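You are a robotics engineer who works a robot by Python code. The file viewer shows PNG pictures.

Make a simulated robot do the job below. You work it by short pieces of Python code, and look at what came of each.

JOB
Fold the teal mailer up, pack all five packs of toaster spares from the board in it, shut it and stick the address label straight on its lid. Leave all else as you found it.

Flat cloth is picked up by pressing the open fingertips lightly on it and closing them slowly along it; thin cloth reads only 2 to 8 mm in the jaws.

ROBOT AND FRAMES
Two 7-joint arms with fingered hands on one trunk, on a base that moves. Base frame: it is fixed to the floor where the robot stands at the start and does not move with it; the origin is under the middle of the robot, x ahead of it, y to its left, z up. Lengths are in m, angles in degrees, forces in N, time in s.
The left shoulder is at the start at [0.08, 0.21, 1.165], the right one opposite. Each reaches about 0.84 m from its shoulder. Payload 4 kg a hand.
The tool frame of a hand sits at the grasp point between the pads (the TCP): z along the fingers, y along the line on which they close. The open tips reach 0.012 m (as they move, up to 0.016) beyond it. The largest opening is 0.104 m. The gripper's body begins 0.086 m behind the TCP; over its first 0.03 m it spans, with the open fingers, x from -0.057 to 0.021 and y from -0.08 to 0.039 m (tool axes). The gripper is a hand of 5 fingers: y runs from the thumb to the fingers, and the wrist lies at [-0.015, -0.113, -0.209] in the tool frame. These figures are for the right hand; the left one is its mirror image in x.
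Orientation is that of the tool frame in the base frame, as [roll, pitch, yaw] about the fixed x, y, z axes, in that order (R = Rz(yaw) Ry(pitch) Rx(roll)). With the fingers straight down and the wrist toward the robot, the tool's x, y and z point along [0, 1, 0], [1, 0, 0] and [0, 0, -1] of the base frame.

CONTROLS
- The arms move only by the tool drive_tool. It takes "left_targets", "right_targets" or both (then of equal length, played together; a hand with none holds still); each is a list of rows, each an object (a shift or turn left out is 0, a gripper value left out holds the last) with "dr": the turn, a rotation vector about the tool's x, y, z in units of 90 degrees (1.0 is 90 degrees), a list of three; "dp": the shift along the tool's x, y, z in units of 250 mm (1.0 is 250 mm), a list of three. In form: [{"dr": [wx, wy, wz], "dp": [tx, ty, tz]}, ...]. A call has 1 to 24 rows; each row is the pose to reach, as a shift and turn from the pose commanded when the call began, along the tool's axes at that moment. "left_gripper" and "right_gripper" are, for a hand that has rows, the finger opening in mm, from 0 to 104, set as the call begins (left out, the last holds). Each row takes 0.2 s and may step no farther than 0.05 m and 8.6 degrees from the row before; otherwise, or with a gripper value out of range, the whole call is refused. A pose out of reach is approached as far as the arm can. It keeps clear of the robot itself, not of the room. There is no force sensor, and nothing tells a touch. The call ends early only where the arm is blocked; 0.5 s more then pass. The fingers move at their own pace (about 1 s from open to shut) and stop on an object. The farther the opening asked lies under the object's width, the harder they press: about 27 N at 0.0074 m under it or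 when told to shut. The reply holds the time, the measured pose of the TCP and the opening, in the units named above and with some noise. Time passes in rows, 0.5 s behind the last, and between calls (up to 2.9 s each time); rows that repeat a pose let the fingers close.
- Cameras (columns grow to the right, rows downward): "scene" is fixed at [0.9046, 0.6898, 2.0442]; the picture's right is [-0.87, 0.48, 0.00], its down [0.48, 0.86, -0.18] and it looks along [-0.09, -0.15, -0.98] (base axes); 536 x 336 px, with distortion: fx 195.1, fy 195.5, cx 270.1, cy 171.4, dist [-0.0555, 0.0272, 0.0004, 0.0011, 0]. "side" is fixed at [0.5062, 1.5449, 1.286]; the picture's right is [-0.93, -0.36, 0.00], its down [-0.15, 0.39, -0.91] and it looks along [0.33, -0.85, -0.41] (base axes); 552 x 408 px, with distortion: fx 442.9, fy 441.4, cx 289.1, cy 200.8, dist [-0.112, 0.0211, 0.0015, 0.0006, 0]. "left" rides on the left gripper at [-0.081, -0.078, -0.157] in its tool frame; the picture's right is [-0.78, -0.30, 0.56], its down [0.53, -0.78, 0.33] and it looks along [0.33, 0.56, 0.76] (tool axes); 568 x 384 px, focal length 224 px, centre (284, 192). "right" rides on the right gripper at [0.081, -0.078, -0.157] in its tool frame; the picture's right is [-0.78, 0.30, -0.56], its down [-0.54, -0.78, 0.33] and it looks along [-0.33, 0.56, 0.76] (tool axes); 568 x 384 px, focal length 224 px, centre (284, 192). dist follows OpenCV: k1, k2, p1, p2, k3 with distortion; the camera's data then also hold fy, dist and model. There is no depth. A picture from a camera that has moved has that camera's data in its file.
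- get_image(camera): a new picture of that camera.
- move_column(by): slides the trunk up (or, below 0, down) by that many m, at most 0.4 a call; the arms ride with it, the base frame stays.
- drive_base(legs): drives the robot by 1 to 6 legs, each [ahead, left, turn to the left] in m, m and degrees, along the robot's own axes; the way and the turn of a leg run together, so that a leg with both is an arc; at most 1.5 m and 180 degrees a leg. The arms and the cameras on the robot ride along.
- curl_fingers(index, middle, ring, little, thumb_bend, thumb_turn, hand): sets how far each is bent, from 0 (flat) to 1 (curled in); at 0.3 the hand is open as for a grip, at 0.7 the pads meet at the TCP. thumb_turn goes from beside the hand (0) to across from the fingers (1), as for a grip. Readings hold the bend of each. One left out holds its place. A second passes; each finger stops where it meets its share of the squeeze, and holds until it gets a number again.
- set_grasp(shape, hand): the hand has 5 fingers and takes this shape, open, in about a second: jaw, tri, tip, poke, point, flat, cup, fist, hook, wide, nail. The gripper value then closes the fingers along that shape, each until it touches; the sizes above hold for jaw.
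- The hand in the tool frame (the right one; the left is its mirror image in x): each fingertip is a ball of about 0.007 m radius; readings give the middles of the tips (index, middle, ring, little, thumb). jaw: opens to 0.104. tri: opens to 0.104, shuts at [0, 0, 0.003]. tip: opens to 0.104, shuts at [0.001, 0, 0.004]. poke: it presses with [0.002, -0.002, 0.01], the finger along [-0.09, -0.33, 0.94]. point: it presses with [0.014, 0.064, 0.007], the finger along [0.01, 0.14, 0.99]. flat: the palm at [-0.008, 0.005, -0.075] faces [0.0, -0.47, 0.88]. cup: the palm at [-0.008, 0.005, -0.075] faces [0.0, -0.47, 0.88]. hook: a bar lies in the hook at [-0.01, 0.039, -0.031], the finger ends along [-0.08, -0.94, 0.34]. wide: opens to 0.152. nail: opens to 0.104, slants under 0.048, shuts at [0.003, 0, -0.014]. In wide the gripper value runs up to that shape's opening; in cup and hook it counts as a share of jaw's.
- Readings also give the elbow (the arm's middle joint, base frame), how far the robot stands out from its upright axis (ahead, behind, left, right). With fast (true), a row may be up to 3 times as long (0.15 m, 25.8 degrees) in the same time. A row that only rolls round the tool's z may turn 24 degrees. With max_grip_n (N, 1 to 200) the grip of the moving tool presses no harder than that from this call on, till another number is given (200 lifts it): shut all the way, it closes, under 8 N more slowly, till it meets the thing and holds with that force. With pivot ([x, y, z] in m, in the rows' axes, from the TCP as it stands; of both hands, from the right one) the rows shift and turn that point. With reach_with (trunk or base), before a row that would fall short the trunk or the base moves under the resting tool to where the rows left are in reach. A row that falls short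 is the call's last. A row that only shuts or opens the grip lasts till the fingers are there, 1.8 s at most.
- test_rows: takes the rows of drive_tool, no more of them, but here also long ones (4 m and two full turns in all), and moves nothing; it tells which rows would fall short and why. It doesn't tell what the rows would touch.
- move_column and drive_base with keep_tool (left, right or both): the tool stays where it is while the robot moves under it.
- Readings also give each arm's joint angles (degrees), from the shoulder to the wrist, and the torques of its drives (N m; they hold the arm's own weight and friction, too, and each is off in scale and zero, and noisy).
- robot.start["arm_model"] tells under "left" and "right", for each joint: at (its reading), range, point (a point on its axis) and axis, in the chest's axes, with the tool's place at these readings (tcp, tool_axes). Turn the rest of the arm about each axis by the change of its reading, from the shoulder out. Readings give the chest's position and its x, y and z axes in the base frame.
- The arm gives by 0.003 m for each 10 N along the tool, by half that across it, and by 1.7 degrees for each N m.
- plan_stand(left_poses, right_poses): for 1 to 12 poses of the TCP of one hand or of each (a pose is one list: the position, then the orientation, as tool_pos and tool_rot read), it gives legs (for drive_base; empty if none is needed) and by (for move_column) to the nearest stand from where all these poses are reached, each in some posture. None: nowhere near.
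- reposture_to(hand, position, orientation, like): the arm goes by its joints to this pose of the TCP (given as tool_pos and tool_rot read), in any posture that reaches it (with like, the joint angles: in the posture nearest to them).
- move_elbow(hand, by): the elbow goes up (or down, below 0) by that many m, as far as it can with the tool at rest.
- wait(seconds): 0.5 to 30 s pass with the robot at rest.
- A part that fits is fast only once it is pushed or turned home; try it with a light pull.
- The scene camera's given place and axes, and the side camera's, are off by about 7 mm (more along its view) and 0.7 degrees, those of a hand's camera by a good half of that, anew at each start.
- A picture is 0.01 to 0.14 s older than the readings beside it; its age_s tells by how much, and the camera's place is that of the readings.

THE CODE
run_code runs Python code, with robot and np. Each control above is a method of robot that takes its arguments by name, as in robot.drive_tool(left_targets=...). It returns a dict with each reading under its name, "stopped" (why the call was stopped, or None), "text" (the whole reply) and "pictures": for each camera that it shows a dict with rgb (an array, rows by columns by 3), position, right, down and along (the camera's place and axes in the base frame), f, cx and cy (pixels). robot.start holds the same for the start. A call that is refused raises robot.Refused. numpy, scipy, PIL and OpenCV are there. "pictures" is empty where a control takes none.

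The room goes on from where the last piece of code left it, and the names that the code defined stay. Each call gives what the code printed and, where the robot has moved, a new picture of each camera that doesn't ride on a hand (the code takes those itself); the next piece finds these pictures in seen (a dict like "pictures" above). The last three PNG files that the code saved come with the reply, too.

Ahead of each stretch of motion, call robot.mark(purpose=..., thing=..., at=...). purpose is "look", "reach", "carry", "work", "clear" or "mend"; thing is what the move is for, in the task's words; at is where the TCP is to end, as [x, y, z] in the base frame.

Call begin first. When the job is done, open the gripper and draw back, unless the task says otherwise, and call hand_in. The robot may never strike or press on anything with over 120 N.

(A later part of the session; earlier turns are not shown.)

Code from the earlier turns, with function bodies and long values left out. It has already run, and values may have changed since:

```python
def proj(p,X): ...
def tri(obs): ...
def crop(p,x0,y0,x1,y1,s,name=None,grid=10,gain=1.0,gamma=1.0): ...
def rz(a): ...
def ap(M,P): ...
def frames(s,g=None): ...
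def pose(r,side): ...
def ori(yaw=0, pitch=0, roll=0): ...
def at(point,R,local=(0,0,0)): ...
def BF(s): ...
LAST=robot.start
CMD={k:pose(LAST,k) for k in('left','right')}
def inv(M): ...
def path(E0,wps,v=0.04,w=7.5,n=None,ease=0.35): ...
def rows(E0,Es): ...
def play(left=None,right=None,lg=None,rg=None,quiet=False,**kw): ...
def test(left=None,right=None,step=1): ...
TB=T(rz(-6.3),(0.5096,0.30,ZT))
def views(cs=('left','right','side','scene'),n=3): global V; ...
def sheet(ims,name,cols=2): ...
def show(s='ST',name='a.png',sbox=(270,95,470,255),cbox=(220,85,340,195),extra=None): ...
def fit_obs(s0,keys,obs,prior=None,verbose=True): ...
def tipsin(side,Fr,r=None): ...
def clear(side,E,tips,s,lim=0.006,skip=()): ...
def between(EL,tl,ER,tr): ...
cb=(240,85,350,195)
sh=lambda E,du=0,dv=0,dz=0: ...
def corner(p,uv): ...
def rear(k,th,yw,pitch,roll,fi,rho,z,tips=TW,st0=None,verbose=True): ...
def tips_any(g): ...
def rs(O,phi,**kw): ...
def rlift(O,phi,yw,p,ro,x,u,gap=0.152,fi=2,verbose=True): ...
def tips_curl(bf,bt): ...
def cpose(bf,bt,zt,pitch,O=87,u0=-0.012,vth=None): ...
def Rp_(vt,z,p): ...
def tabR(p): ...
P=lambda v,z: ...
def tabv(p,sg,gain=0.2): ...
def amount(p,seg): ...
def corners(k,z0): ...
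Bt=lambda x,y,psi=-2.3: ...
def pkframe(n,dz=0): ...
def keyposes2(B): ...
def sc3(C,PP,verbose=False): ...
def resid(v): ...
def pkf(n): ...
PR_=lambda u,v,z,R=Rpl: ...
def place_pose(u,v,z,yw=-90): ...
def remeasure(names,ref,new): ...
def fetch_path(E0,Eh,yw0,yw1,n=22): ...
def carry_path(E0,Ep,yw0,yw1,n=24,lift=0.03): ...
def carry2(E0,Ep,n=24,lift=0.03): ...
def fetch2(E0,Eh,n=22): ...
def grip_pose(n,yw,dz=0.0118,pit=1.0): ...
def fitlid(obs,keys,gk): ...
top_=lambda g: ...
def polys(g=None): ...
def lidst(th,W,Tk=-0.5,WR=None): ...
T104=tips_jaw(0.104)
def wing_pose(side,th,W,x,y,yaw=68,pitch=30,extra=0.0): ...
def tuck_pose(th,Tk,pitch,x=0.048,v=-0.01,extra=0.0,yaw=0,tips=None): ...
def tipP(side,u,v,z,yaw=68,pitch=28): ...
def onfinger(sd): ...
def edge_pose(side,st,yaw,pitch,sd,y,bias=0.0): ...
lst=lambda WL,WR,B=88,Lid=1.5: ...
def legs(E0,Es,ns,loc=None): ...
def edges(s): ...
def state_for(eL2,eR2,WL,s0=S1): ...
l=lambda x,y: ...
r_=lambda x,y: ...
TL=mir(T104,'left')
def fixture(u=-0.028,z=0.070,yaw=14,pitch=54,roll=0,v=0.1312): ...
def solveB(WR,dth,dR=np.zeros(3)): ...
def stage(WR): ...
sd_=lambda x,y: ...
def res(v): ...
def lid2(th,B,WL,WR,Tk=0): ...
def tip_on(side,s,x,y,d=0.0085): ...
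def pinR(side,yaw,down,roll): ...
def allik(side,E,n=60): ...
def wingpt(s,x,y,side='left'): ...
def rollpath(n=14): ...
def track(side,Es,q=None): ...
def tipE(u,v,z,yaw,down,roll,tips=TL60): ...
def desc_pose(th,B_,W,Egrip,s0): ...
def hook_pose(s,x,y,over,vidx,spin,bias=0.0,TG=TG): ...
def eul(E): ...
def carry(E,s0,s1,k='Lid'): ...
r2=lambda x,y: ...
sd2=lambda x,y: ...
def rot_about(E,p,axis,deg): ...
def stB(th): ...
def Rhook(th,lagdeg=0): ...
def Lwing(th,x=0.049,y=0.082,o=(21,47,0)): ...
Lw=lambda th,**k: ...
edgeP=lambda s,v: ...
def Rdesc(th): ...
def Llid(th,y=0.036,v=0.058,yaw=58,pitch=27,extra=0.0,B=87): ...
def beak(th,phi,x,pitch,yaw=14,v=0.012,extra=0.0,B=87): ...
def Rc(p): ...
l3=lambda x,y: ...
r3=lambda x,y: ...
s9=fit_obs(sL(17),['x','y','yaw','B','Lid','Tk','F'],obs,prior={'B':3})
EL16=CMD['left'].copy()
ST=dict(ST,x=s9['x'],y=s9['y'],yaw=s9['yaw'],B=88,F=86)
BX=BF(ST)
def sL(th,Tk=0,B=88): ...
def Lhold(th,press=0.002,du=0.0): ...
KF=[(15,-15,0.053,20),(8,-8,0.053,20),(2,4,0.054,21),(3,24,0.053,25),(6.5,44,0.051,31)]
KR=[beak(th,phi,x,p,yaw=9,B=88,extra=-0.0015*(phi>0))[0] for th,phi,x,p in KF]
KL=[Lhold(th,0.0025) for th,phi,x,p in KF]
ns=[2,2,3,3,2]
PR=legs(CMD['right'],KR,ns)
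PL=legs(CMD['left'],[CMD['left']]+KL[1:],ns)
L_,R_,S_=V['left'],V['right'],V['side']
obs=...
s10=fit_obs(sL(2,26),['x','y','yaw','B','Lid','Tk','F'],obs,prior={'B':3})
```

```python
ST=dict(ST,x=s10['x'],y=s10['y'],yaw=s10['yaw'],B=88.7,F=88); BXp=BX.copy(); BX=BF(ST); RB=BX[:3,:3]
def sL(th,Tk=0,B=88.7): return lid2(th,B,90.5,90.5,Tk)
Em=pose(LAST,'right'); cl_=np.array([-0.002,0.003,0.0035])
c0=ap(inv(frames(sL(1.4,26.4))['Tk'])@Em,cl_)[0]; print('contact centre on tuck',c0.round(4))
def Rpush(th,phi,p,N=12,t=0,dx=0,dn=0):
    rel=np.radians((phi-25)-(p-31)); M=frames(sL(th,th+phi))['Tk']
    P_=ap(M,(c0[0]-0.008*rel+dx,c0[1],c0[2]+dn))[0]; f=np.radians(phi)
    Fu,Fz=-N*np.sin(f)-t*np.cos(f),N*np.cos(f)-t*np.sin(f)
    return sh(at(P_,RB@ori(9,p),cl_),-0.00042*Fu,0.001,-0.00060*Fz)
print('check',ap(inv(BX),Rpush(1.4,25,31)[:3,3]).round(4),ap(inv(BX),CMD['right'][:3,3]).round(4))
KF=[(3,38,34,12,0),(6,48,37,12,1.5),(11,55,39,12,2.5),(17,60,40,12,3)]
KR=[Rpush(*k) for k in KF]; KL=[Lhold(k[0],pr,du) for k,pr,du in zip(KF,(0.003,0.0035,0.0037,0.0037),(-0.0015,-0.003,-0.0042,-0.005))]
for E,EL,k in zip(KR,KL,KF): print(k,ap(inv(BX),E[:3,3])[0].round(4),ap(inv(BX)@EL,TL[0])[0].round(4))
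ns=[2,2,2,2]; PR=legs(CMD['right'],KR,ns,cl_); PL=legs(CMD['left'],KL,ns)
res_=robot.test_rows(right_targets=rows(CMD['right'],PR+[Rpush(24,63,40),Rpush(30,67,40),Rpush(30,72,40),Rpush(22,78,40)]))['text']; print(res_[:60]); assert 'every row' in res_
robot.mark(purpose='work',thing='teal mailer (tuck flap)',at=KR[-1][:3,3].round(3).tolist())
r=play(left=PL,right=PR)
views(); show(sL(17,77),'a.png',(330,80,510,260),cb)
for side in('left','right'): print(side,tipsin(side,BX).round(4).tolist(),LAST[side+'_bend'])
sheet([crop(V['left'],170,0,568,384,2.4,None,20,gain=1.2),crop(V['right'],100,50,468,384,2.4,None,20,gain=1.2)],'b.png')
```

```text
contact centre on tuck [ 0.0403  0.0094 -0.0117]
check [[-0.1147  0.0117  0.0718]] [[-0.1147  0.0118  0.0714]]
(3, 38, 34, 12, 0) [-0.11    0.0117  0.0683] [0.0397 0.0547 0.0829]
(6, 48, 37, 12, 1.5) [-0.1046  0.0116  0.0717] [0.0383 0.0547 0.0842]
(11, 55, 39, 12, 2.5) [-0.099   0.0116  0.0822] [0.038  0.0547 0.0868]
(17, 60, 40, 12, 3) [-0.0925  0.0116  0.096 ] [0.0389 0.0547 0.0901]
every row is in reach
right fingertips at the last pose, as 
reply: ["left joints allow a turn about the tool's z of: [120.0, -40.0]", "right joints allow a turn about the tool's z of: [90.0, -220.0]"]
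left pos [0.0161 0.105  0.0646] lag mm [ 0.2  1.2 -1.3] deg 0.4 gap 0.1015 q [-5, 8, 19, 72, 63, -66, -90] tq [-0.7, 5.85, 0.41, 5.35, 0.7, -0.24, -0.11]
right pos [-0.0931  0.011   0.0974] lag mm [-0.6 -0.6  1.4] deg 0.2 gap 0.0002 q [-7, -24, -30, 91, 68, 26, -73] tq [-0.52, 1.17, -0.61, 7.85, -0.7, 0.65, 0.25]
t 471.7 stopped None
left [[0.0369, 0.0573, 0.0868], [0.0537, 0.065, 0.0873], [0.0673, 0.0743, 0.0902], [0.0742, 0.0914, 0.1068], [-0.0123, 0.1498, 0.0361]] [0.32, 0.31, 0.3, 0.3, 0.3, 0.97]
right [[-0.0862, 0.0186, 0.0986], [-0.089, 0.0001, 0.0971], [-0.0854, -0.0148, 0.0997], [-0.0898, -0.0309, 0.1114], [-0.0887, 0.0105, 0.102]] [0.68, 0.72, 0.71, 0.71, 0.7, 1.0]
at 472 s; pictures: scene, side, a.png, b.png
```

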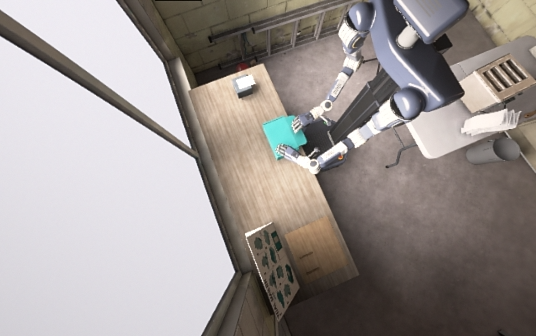

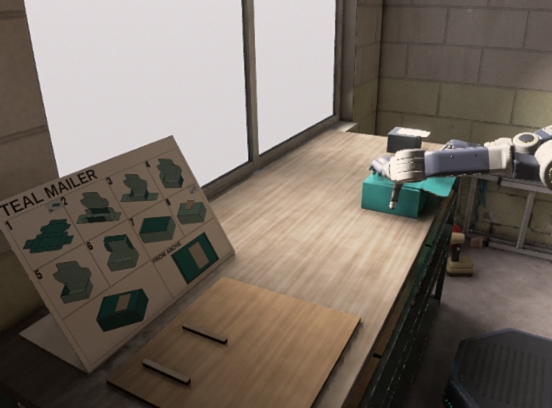

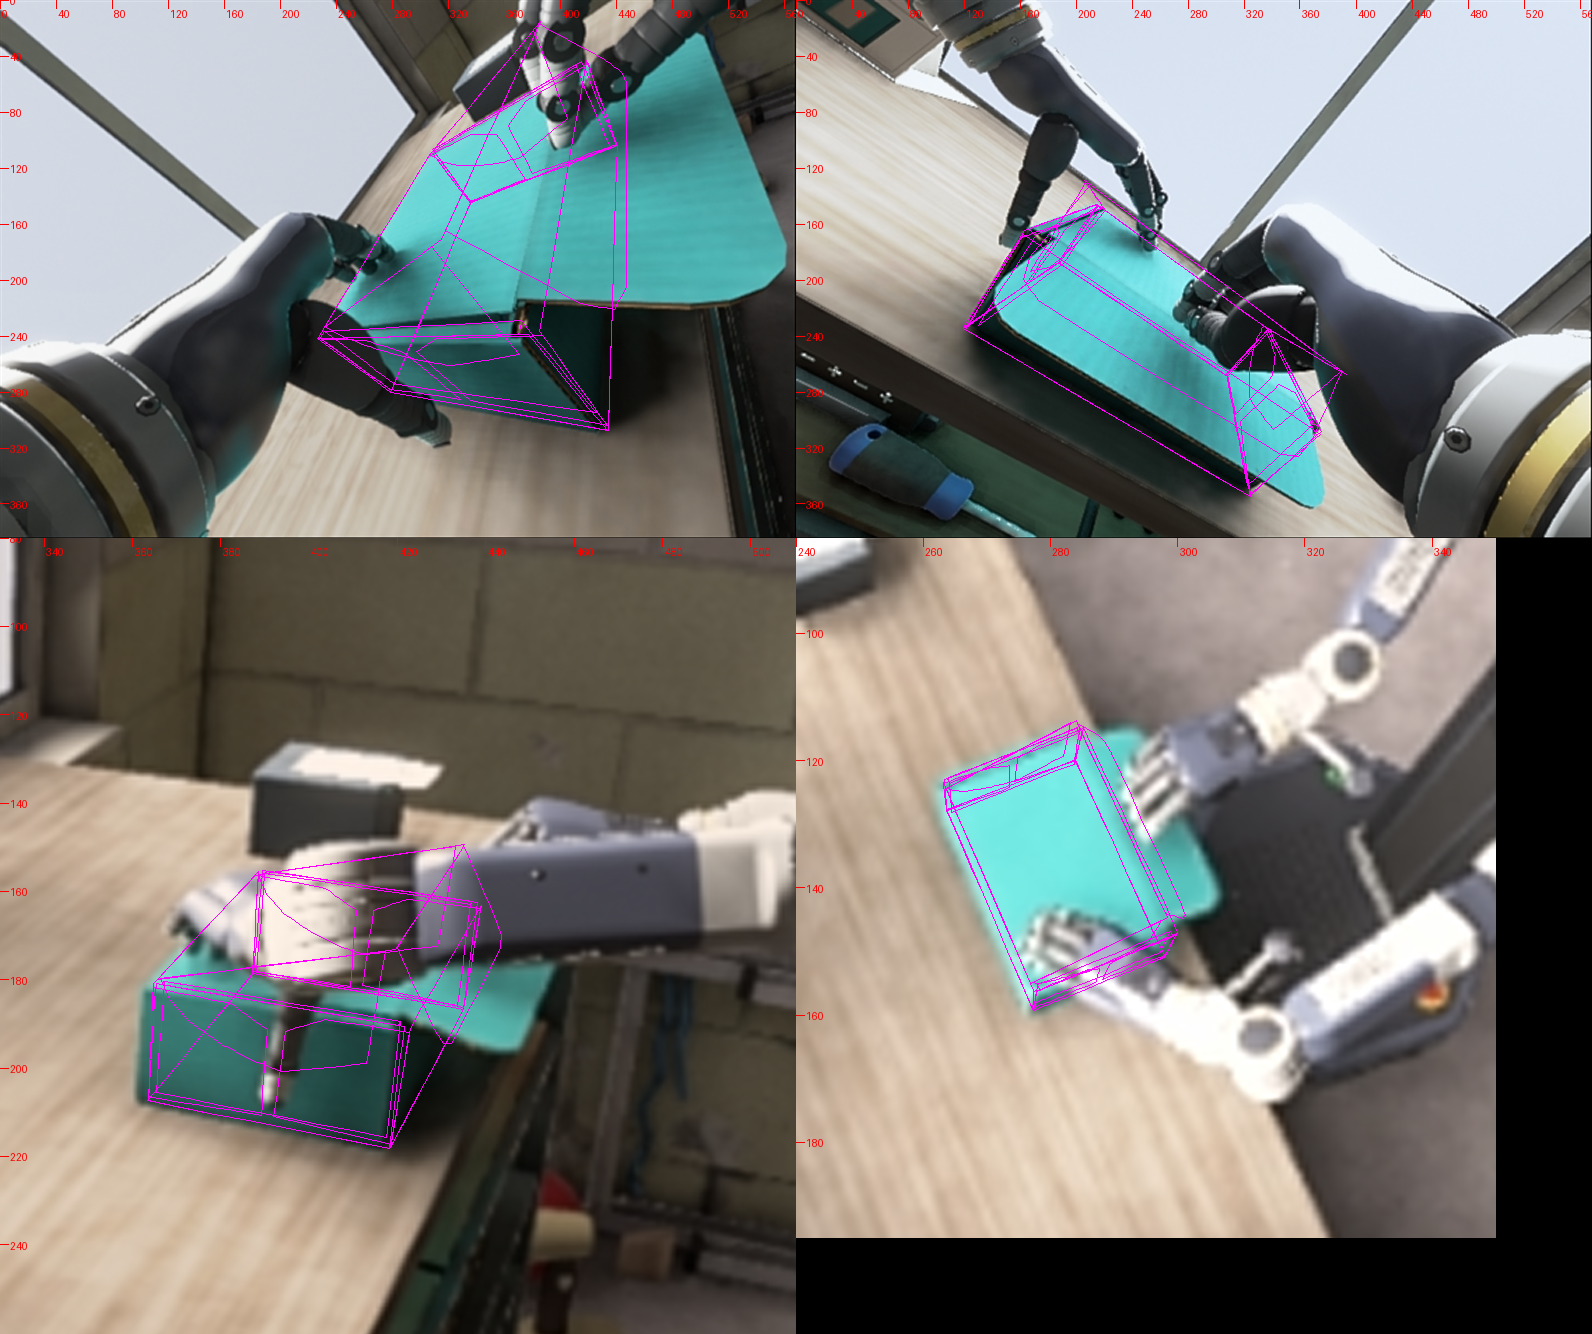

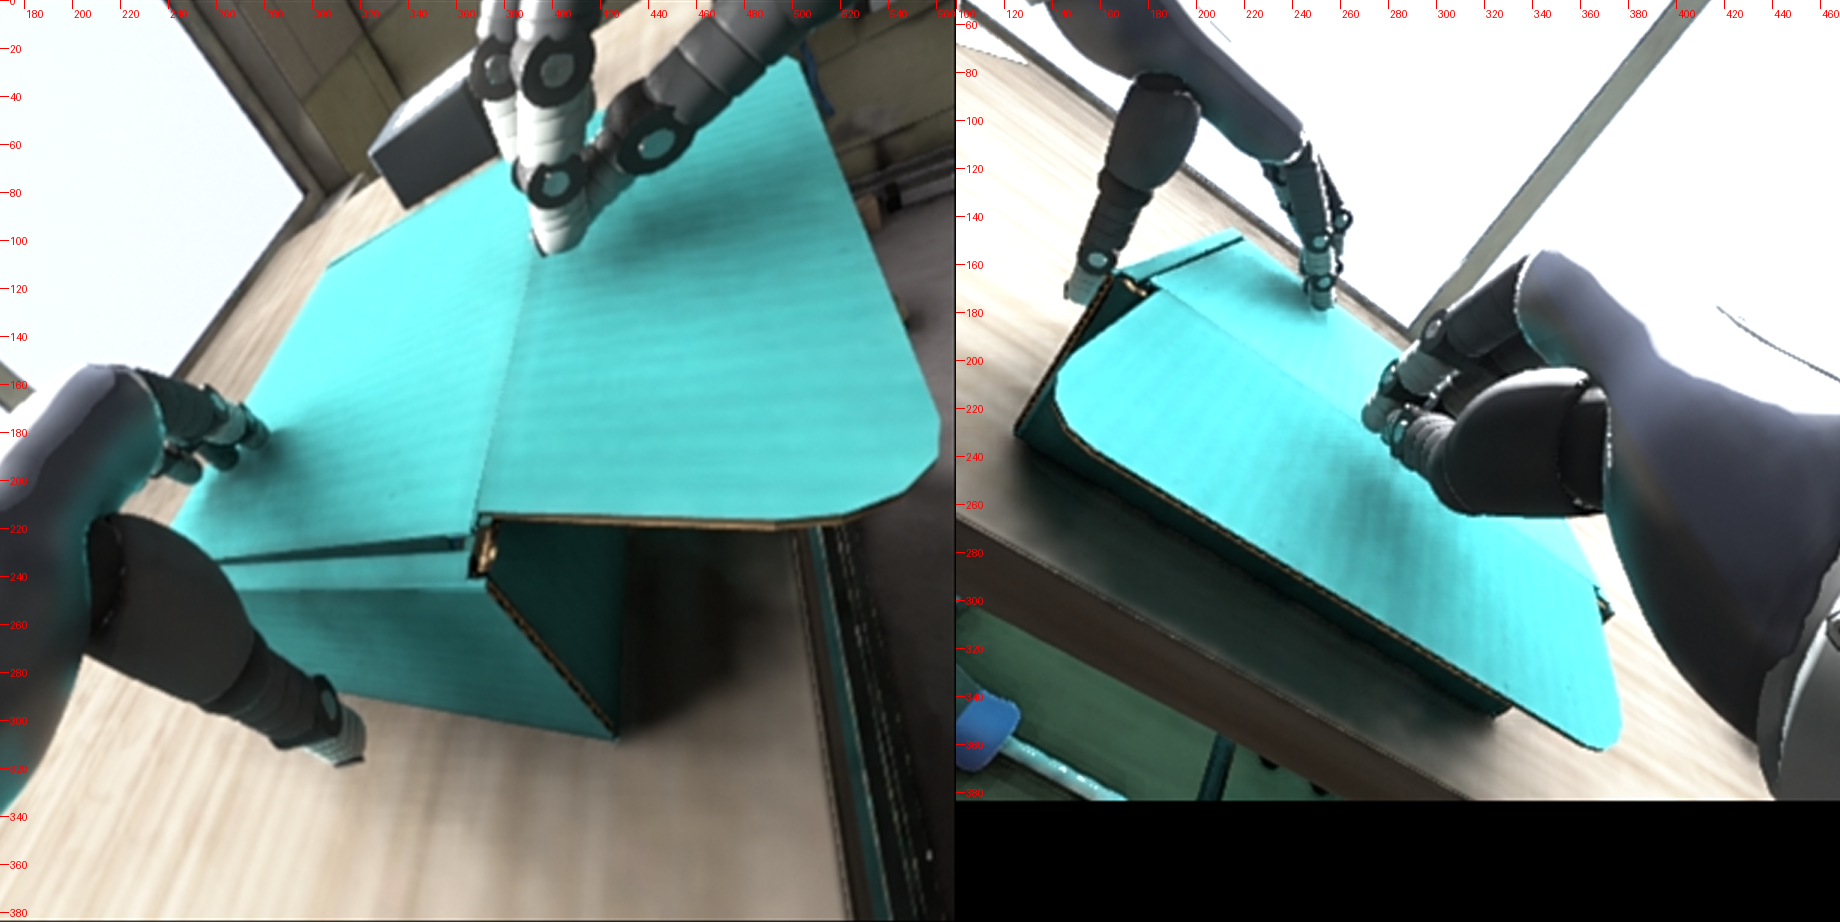

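```python
L_,R_,S_=V['left'],V['right'],V['side']
obs=[(L_,'Tk',(0,0.1076),l3(480,516)),(L_,'Tk',(0.053,0.1076),l3(775,526)),(L_,'Tk',(0.066,0.1026),l3(900,495)),(L_,'Tk',((0.071,0.08),(0.071,-0.08)),l3(875,250)),(L_,'base',(-0.0765,0.123),l3(617,740)),(L_,'F',(0.079,-0.12),l3(487,573)),(L_,'Lid',((0,0.112),(0,-0.112)),l3(285,340)),(L_,'Lid',((0.149,0.112),(0.149,-0.112)),l3(507,380)),
(R_,'Tk',((0.071,0.08),(0.071,-0.08)),r3(1340,596)),(R_,'base',(-0.0765,0.12),r3(1015,432)),(R_,'base',(-0.0765,-0.12),r3(1497,717)),(R_,'F',(0.079,-0.12),r3(1115,275)),(R_,'Lid',(0,0.112),r3(1243,240)),(R_,'Tk',(0,0.1076),r3(1163,290)),(R_,'Tk',(0.066,-0.1026),r3(1617,742)),(R_,'Tk',(0.066,0.1026),r3(1056,405))]
s11=fit_obs(sL(1,11),['x','y','yaw','B','Lid','Tk','F'],obs,prior={'B':3}); print('theta',180-s11['B']-s11['Lid'])
print('shift',ap(inv(BX),BF(s11)[:3,3]).round(4),'edge',ap(inv(BF(s11)),edgeP(s11,0)).round(4),'table',ap(inv(TB),BF(s11)[:3,3]).round(3))
print('L tips on lid',ap(inv(frames(s11)['Lid'])@BX,tipsin('left',BX)[:3]).round(4).tolist())
pe=tri([(L_,l3(900,495)),(R_,r3(1056,405))]) if False else None
show(s11,'a.png',(330,80,510,260),cb)
# thumb shape from the left hand's own camera
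crop(V['left'],200,200,340,340,7,'b.png',10,gain=1.6)
print(proj(V['left'],ap(pose(LAST,'left'),[TL[4],TL[4]+[0,0,-0.025],TL[4]+[0,0.007,-0.024],[-0.004,-0.032,-0.088]])).round(1))
```

```text
x 0.6328(0.0007) y 0.3288(0.0004) yaw -5.37(0.3) B 89.61(0.4) Lid 89.56(0.6) Tk 12.43(1) F 89.6(0.5) | res [-4.   0.2  6.4 -1.7 -0.1  1.4  3.5  0.2 -0.5  0.  -2.4  2.   1.8  0.5
 -0.1  3.5 -3.1 -0.7  0.6  1.5  1.  -0.4 -2.6  0.7  0.1  1.  -4.8 -2.5]
theta 0.8331774635269653
shift [[0.0056 0.0006 0.    ]] edge [[-0.1417  0.      0.0686]] table [[0.119 0.042 0.   ]]
L tips on lid [[0.0451, 0.0564, -0.0064], [0.0282, 0.0639, -0.0072], [0.0146, 0.073, -0.0103]]
[[311.4 309. ]
 [293.1 311.9]
 [290.5 300.2]
 [208.9 256.4]]
at 472 s; pictures: a.png, b.png
```

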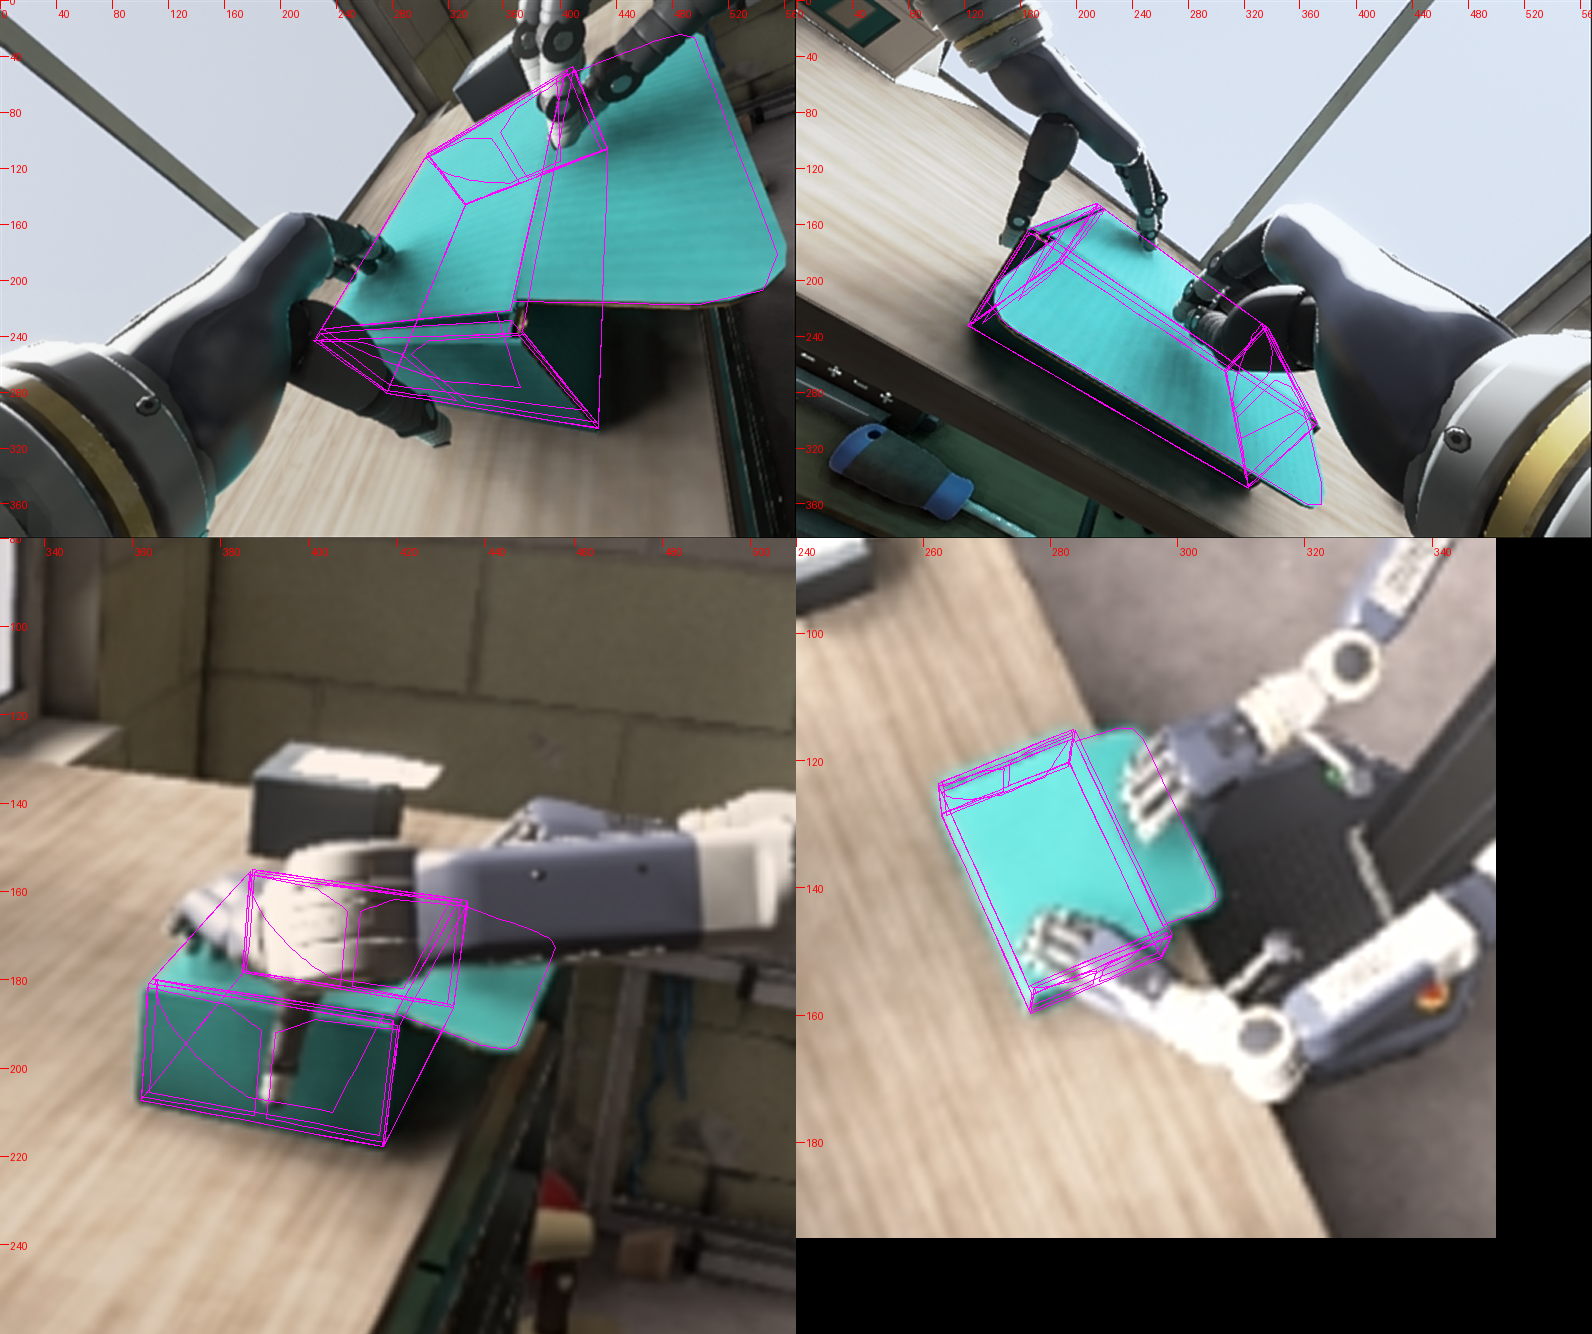

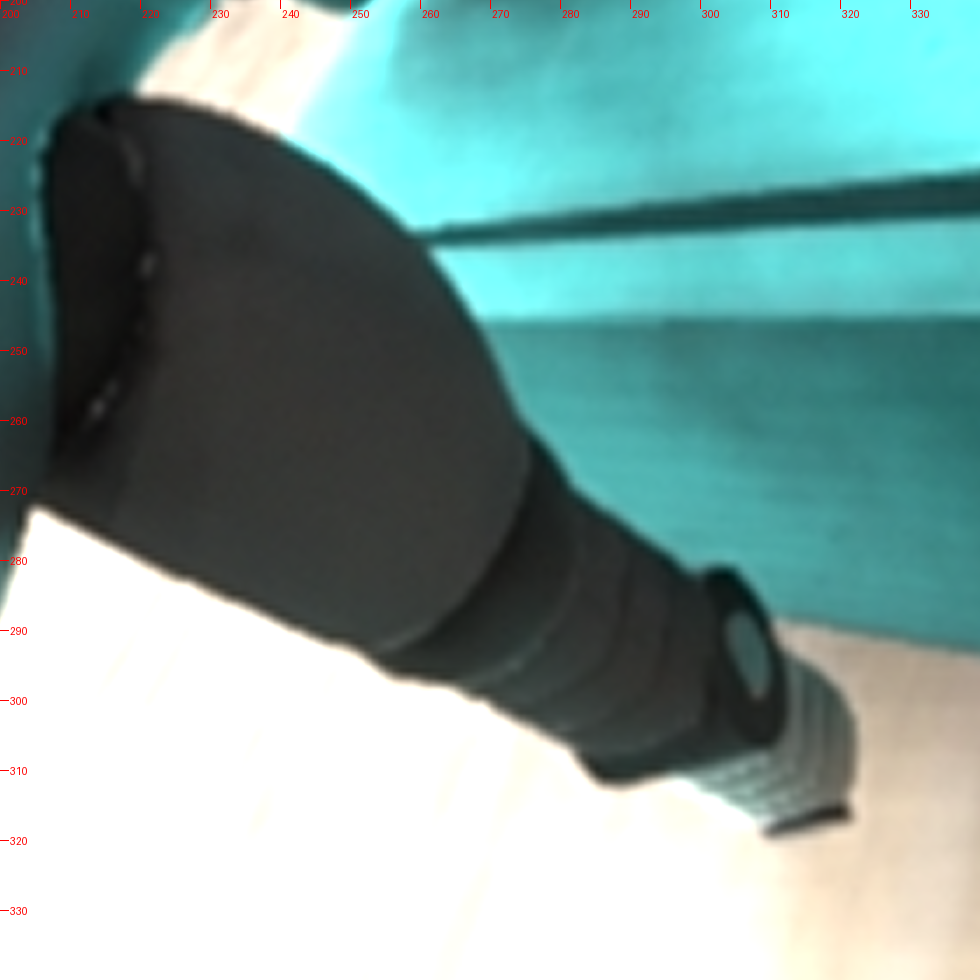

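```python
ST=dict(ST,x=s11['x'],y=s11['y'],yaw=s11['yaw'],B=89.3,F=89); BX=BF(ST); RB=BX[:3,:3]
def sL(th,Tk=0,B=89.3): return lid2(th,B,90.5,90.5,Tk)
S12=sL(0.8,12.4); T108=tips_any(0.106)
def thumbE(u,z,p=28,v=0.02,yaw=9): return BX@at((u,v,z),ori(yaw,p),T108[4])
e0=ap(inv(BX),edgeP(S12,0))[0]; print(e0.round(4))
RT=thumbE(e0[0]-0.0105,e0[2]-0.0125); print(clear('right',RT,T108,S12,0.03))
PR=path(CMD['right'],[thumbE(-0.160,0.092,32),thumbE(-0.163,0.078,29),RT],v=[0.007,0.008,0.009],w=3)
for i,E in enumerate(PR):
    tp=tips_any(min(0.106,0.021*(i+1.5))); print(i,ap(inv(BX)@E,tp[[0,4]]).round(3).tolist(),clear('right',E,tp,S12,0.006))
LB=tipP('left',0.0905,0.066,0.068,58,20); print(clear('left',LB,T104,S12,0.02),'|',clear('left',LB,T104,sL(36,105),0.015),between(LB,T104,thumbE(-0.075,0.086),T108))
PL=path(CMD['left'],[tipP('left',0.055,0.058,0.098,58,24),tipP('left',0.090,0.064,0.094,58,20),sh(LB,0.003,0,0.006),LB],v=[0.012,0.016,0.012,0.006],n=len(PR))
print([clear('left',E,T104,S12,0.004) for E in PL]); test(left=PL,right=PR)
```

```text
[-0.1413 -0.      0.0685]
Tk/thumb:3 Tk/thumbT:7 Lid/middleT:21 Lid/indexT:22 Lid/ringT:25 Lid/index2:29 Lid/middle2:30
0 [[-0.081, 0.024, 0.116], [-0.117, 0.013, 0.088]] Tk/thumbT:6
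1 [[-0.075, 0.029, 0.13], [-0.128, 0.015, 0.09]] 
2 [[-0.069, 0.033, 0.142], [-0.139, 0.017, 0.09]] 
3 [[-0.062, 0.038, 0.152], [-0.15, 0.018, 0.089]] 
4 [[-0.059, 0.041, 0.156], [-0.158, 0.019, 0.09]] 
5 [[-0.059, 0.042, 0.155], [-0.16, 0.02, 0.092]] 
6 [[-0.059, 0.042, 0.149], [-0.162, 0.02, 0.088]] 
7 [[-0.059, 0.042, 0.138], [-0.163, 0.02, 0.08]] 
8 [[-0.058, 0.042, 0.13], [-0.162, 0.02, 0.073]] 
9 [[-0.055, 0.043, 0.123], [-0.159, 0.02, 0.066]] 
10 [[-0.051, 0.043, 0.117], [-0.156, 0.02, 0.061]] 
11 [[-0.047, 0.043, 0.112], [-0.152, 0.02, 0.056]] Tk/thumb:3
B/index2:0 Lid/index2:0 B/indexT:5 Lid/indexT:9 Lid/index1:16 B/index1:16 B/middle2:17 | B/index2:0 Lid/index2:0 B/indexT:5 Lid/indexT:9 Lid/index1:10 L index1 - R indexT 54 mm
['Lid/middleT:3', '', '', '', '', '', '', '', '', '', 'B/index2:2 Lid/index2:2', 'B/index2:0 Lid/index2:0']
left every row is in reach
left fingertips at the last pose, as now bent (base frame): [[0.727, 0.388, 0.828], [0.744, 0.394, 0.827], [0.759, 0.402, 0.831], [0.768, 0.417, 0.849], [0.684, 0.489, 0.789]]
right every row is in reach
right fingertips at the last pose, as now bent (base frame): [[0.544, 0.372, 0.846], [0.539, 0.355, 0.846], [0.542, 0.339, 0.848], [0.539, 0.324, 0.861], [0.541, 0.365, 0.851]]
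at 472 s; pictures: scene, side
```

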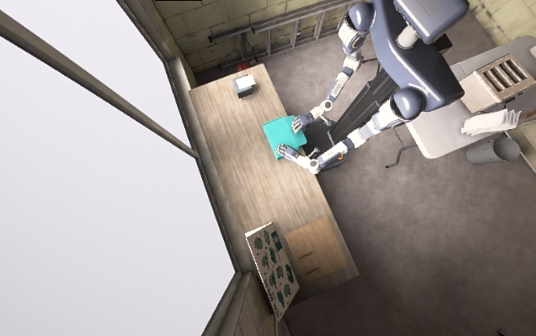

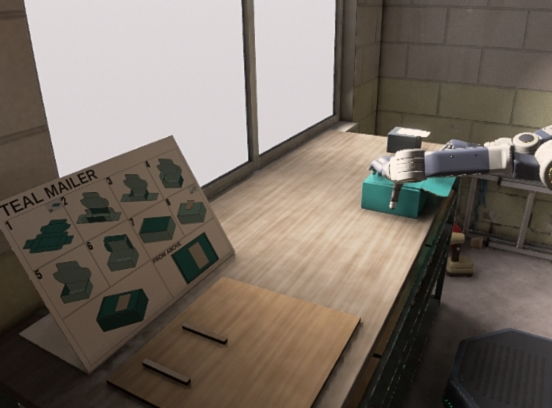

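```python
def thumbE(u,z,p=28,v=0.010,yaw=9): return BX@at((u,v,z),ori(yaw,p),T108[4])
RT=thumbE(e0[0]-0.0095,e0[2]-0.0125)
PR=path(CMD['right'],[thumbE(-0.158,0.098,32),thumbE(-0.163,0.078,29),RT],v=[0.011,0.010,0.009],w=4,ease=0.15)
PL=path(CMD['left'],[tipP('left',0.055,0.058,0.099,58,24),tipP('left',0.090,0.064,0.094,58,20),sh(LB,0.003,0,0.006),LB],v=[0.012,0.016,0.012,0.006],n=len(PR))
print(len(PR))
robot.mark(purpose='mend',thing='teal mailer (tuck flap)',at=RT[:3,3].round(3).tolist())
r=play(left=PL,right=PR,rg=106)
views(); show(S12,'a.png',(330,80,510,260),cb)
for side in('left','right'): print(side,tipsin(side,BX).round(4).tolist(),LAST[side+'_bend'])
sheet([crop(V['left'],170,0,568,384,2.4,None,20,gain=1.0),crop(V['right'],100,50,468,384,2.4,None,20,gain=1.0)],'b.png')
```

```text
10
reply: ["left joints allow a turn about the tool's z of: [100.0, -230.0]", "right joints allow a turn about the tool's z of: [10.0, -20.0]"]
left pos [0.0646 0.1172 0.0499] lag mm [-1.1  0.1 -0.7] deg 0.4 gap 0.1044 q [-3, 20, 17, 60, 52, -65, -87] tq [-0.76, 9.29, 0.61, 5.61, 1.01, 0.0, -0.13]
right pos [-0.0983  0.0173  0.0863] lag mm [ 0.1 -0.9  0.3] deg 0.4 gap 0.0981 q [15, -27, -42, 96, 110, 18, -123] tq [-0.03, -1.45, -1.48, 6.84, -0.36, -0.91, 0.2]
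t 475.0 stopped None
left [[0.0893, 0.0661, 0.0672], [0.1038, 0.0755, 0.0658], [0.1175, 0.0846, 0.0687], [0.1255, 0.0999, 0.0865], [0.0342, 0.1644, 0.0282]] [0.31, 0.3, 0.3, 0.3, 0.3, 0.97]
right [[-0.0461, 0.0314, 0.1116], [-0.043, 0.015, 0.1123], [-0.0415, -0.002, 0.1164], [-0.0516, -0.0195, 0.1294], [-0.1505, 0.0089, 0.056]] [0.29, 0.3, 0.29, 0.31, 0.35, 0.97]
at 475 s; pictures: scene, side, a.png, b.png
```

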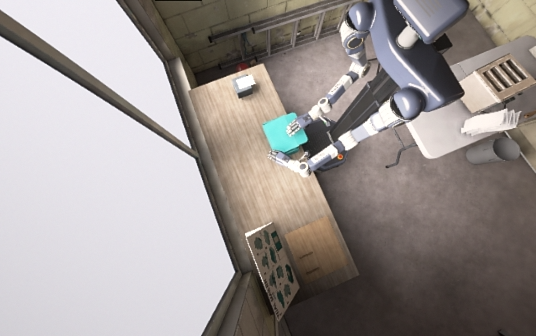

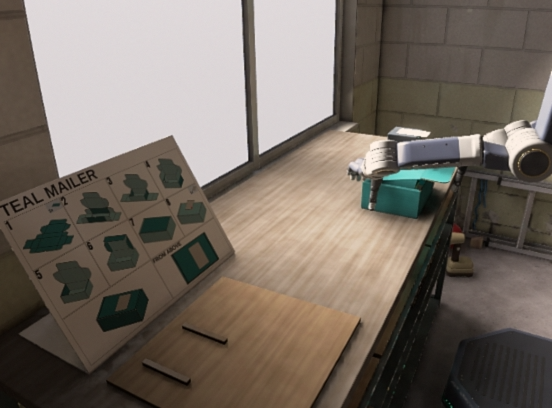

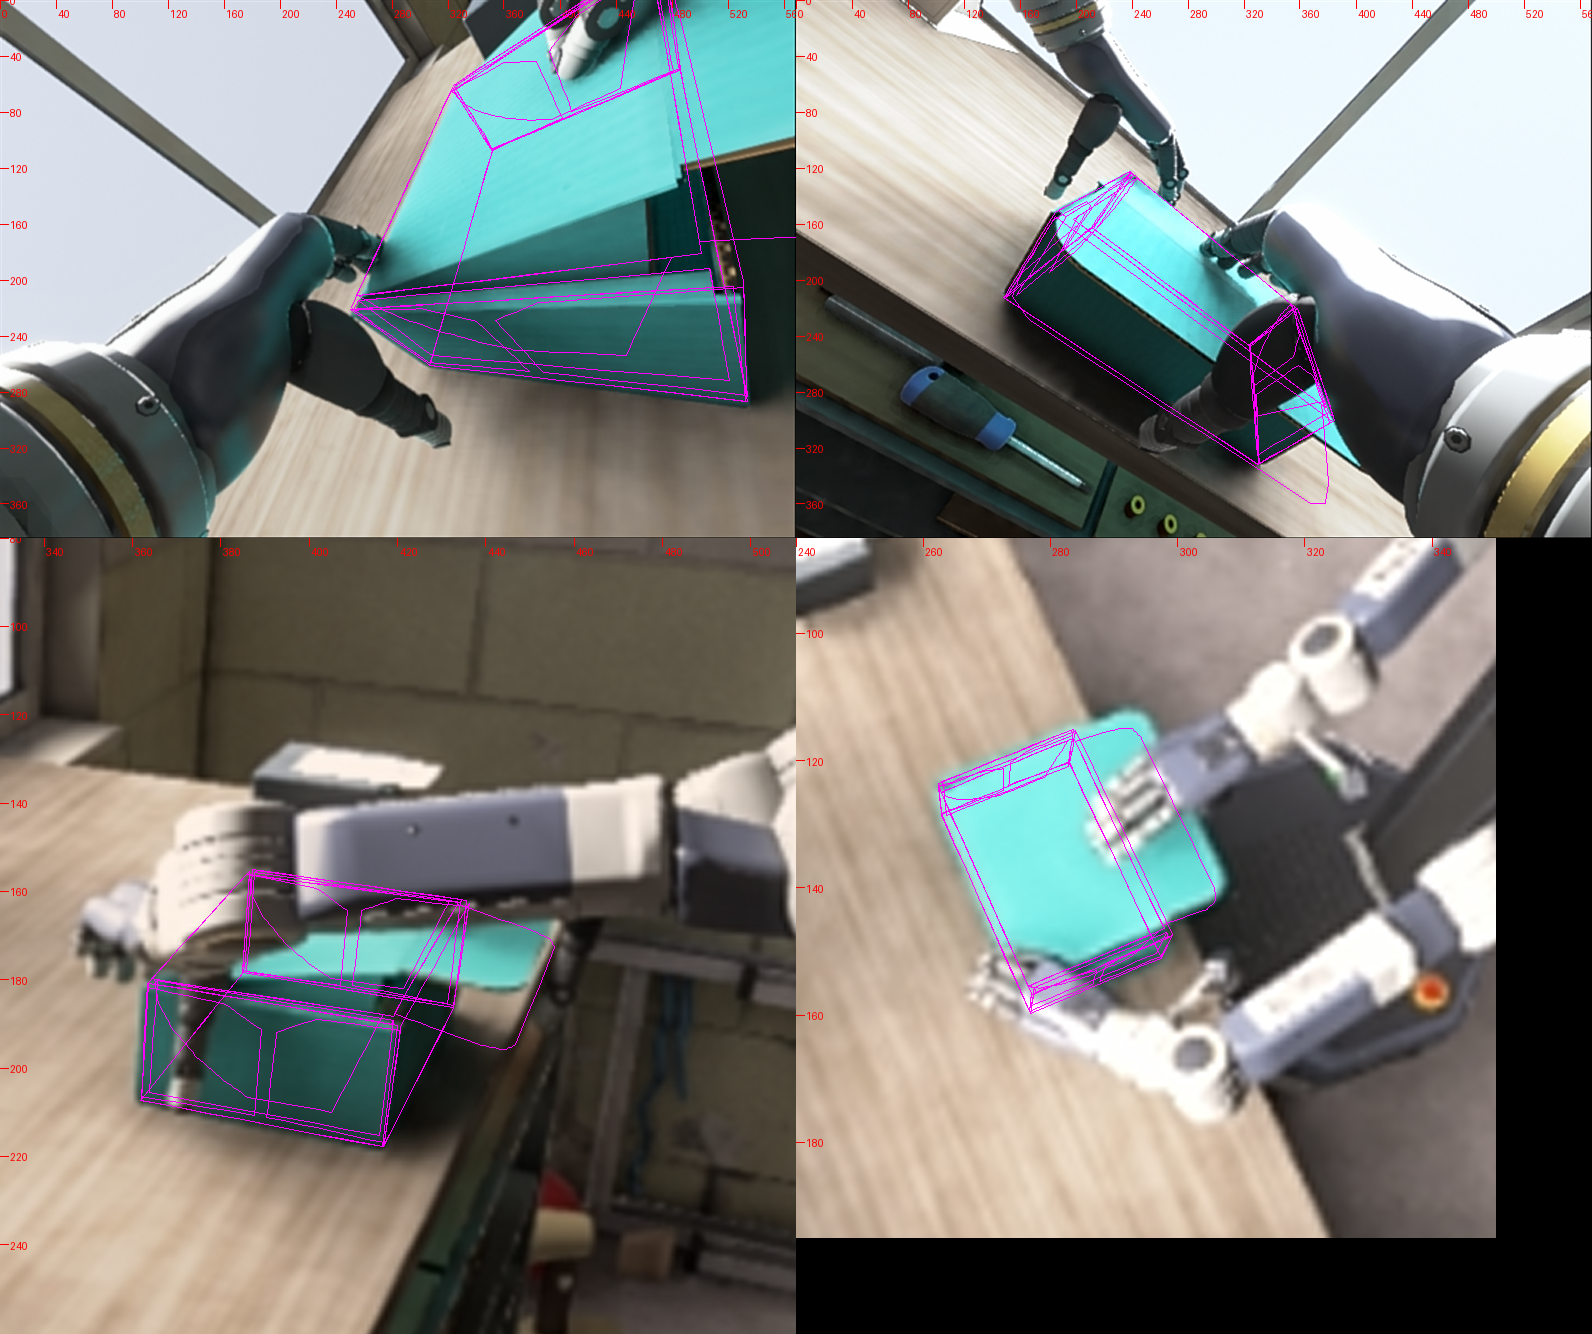

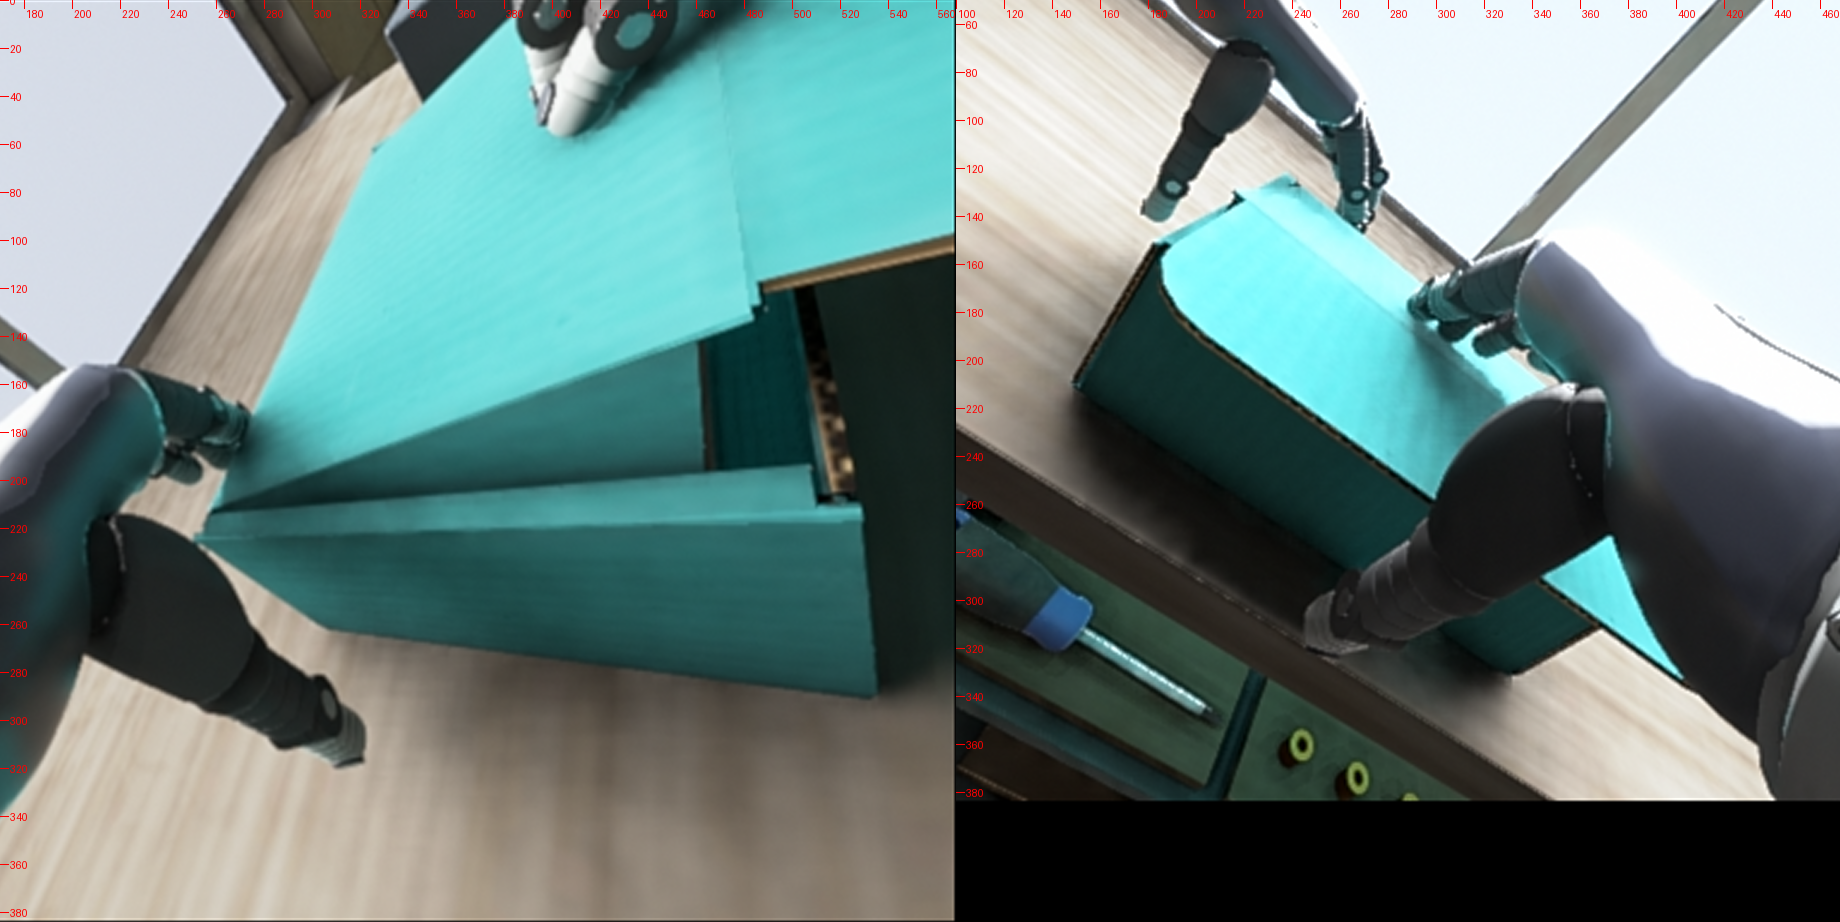

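```python
L_,R_,S_=V['left'],V['right'],V['side']
obs=[(L_,'Tk',(0,0.1076),l3(760,288)),(L_,'Tk',((0,0.1076),(0.05,0.1076)),l3(940,247)),(L_,'base',(-0.0765,0.123),l3(876,697)),(L_,'base',(0.0765,0.123),l3(329,629)),(L_,'Lid',((0,0.112),(0,-0.112)),l3(300,315)),(L_,'Lid',(0.149,0.112),l3(762,316)),(L_,'Lid',(0,0.112),l3(211,511)),
(R_,'Tk',((0.071,0.08),(0.071,-0.08)),r3(1300,407)),(R_,'base',(-0.0765,0.12),r3(1075,383)),(R_,'base',(-0.0765,-0.12),r3(1512,675)),(R_,'F',(0.079,-0.12),r3(1160,245)),(R_,'Lid',(0,0.112),r3(1298,183)),(R_,'Lid',(0.149,0.112),r3(1234,192)),(R_,'Tk',(0.066,0.1026),r3(1161,287))]
s12=fit_obs(sL(10,12),['x','y','yaw','B','Lid','Tk','F'],obs,prior={'B':3}); print('theta',180-s12['B']-s12['Lid'])
print('shift',ap(inv(BX),BF(s12)[:3,3]).round(4),'edge',ap(inv(BX),edgeP(s12,0)).round(4))
print(clear('right',pose(LAST,'right'),np.array(LAST['right_fingertips']),s12,0.01),'|',clear('left',pose(LAST,'left'),T104,s12,0.01))
show(s12,'a.png',(330,80,510,260),cb)
```

```text
x 0.6331(0.0006) y 0.3294(0.0004) yaw -5.229(0.3) B 90.84(0.3) Lid 77.88(0.4) Tk 12.65(0.9) F 89.96(1) | res [-0.5  0.6  0.6  0.1 -0.2 -0.8  1.   2.   0.3 -1.5 -1.9 -0.8 -0.4 -0.2
  3.7 -2.3 -0.4  0.6  1.6  0.6  0.8 -2.1  1.5 -5.  -1.4]
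theta 11.278364185737686
shift [[0.0003 0.0006 0.    ]] edge [[-0.1415  0.0003  0.1081]]
Lid/indexT:-1 Lid/middleT:0 Lid/index2:4 Lid/ringT:5 Tk/thumb:6 Lid/middle2:8 | B/index2:0 Lid/index2:0 B/indexT:5
at 475 s; pictures: a.png
```

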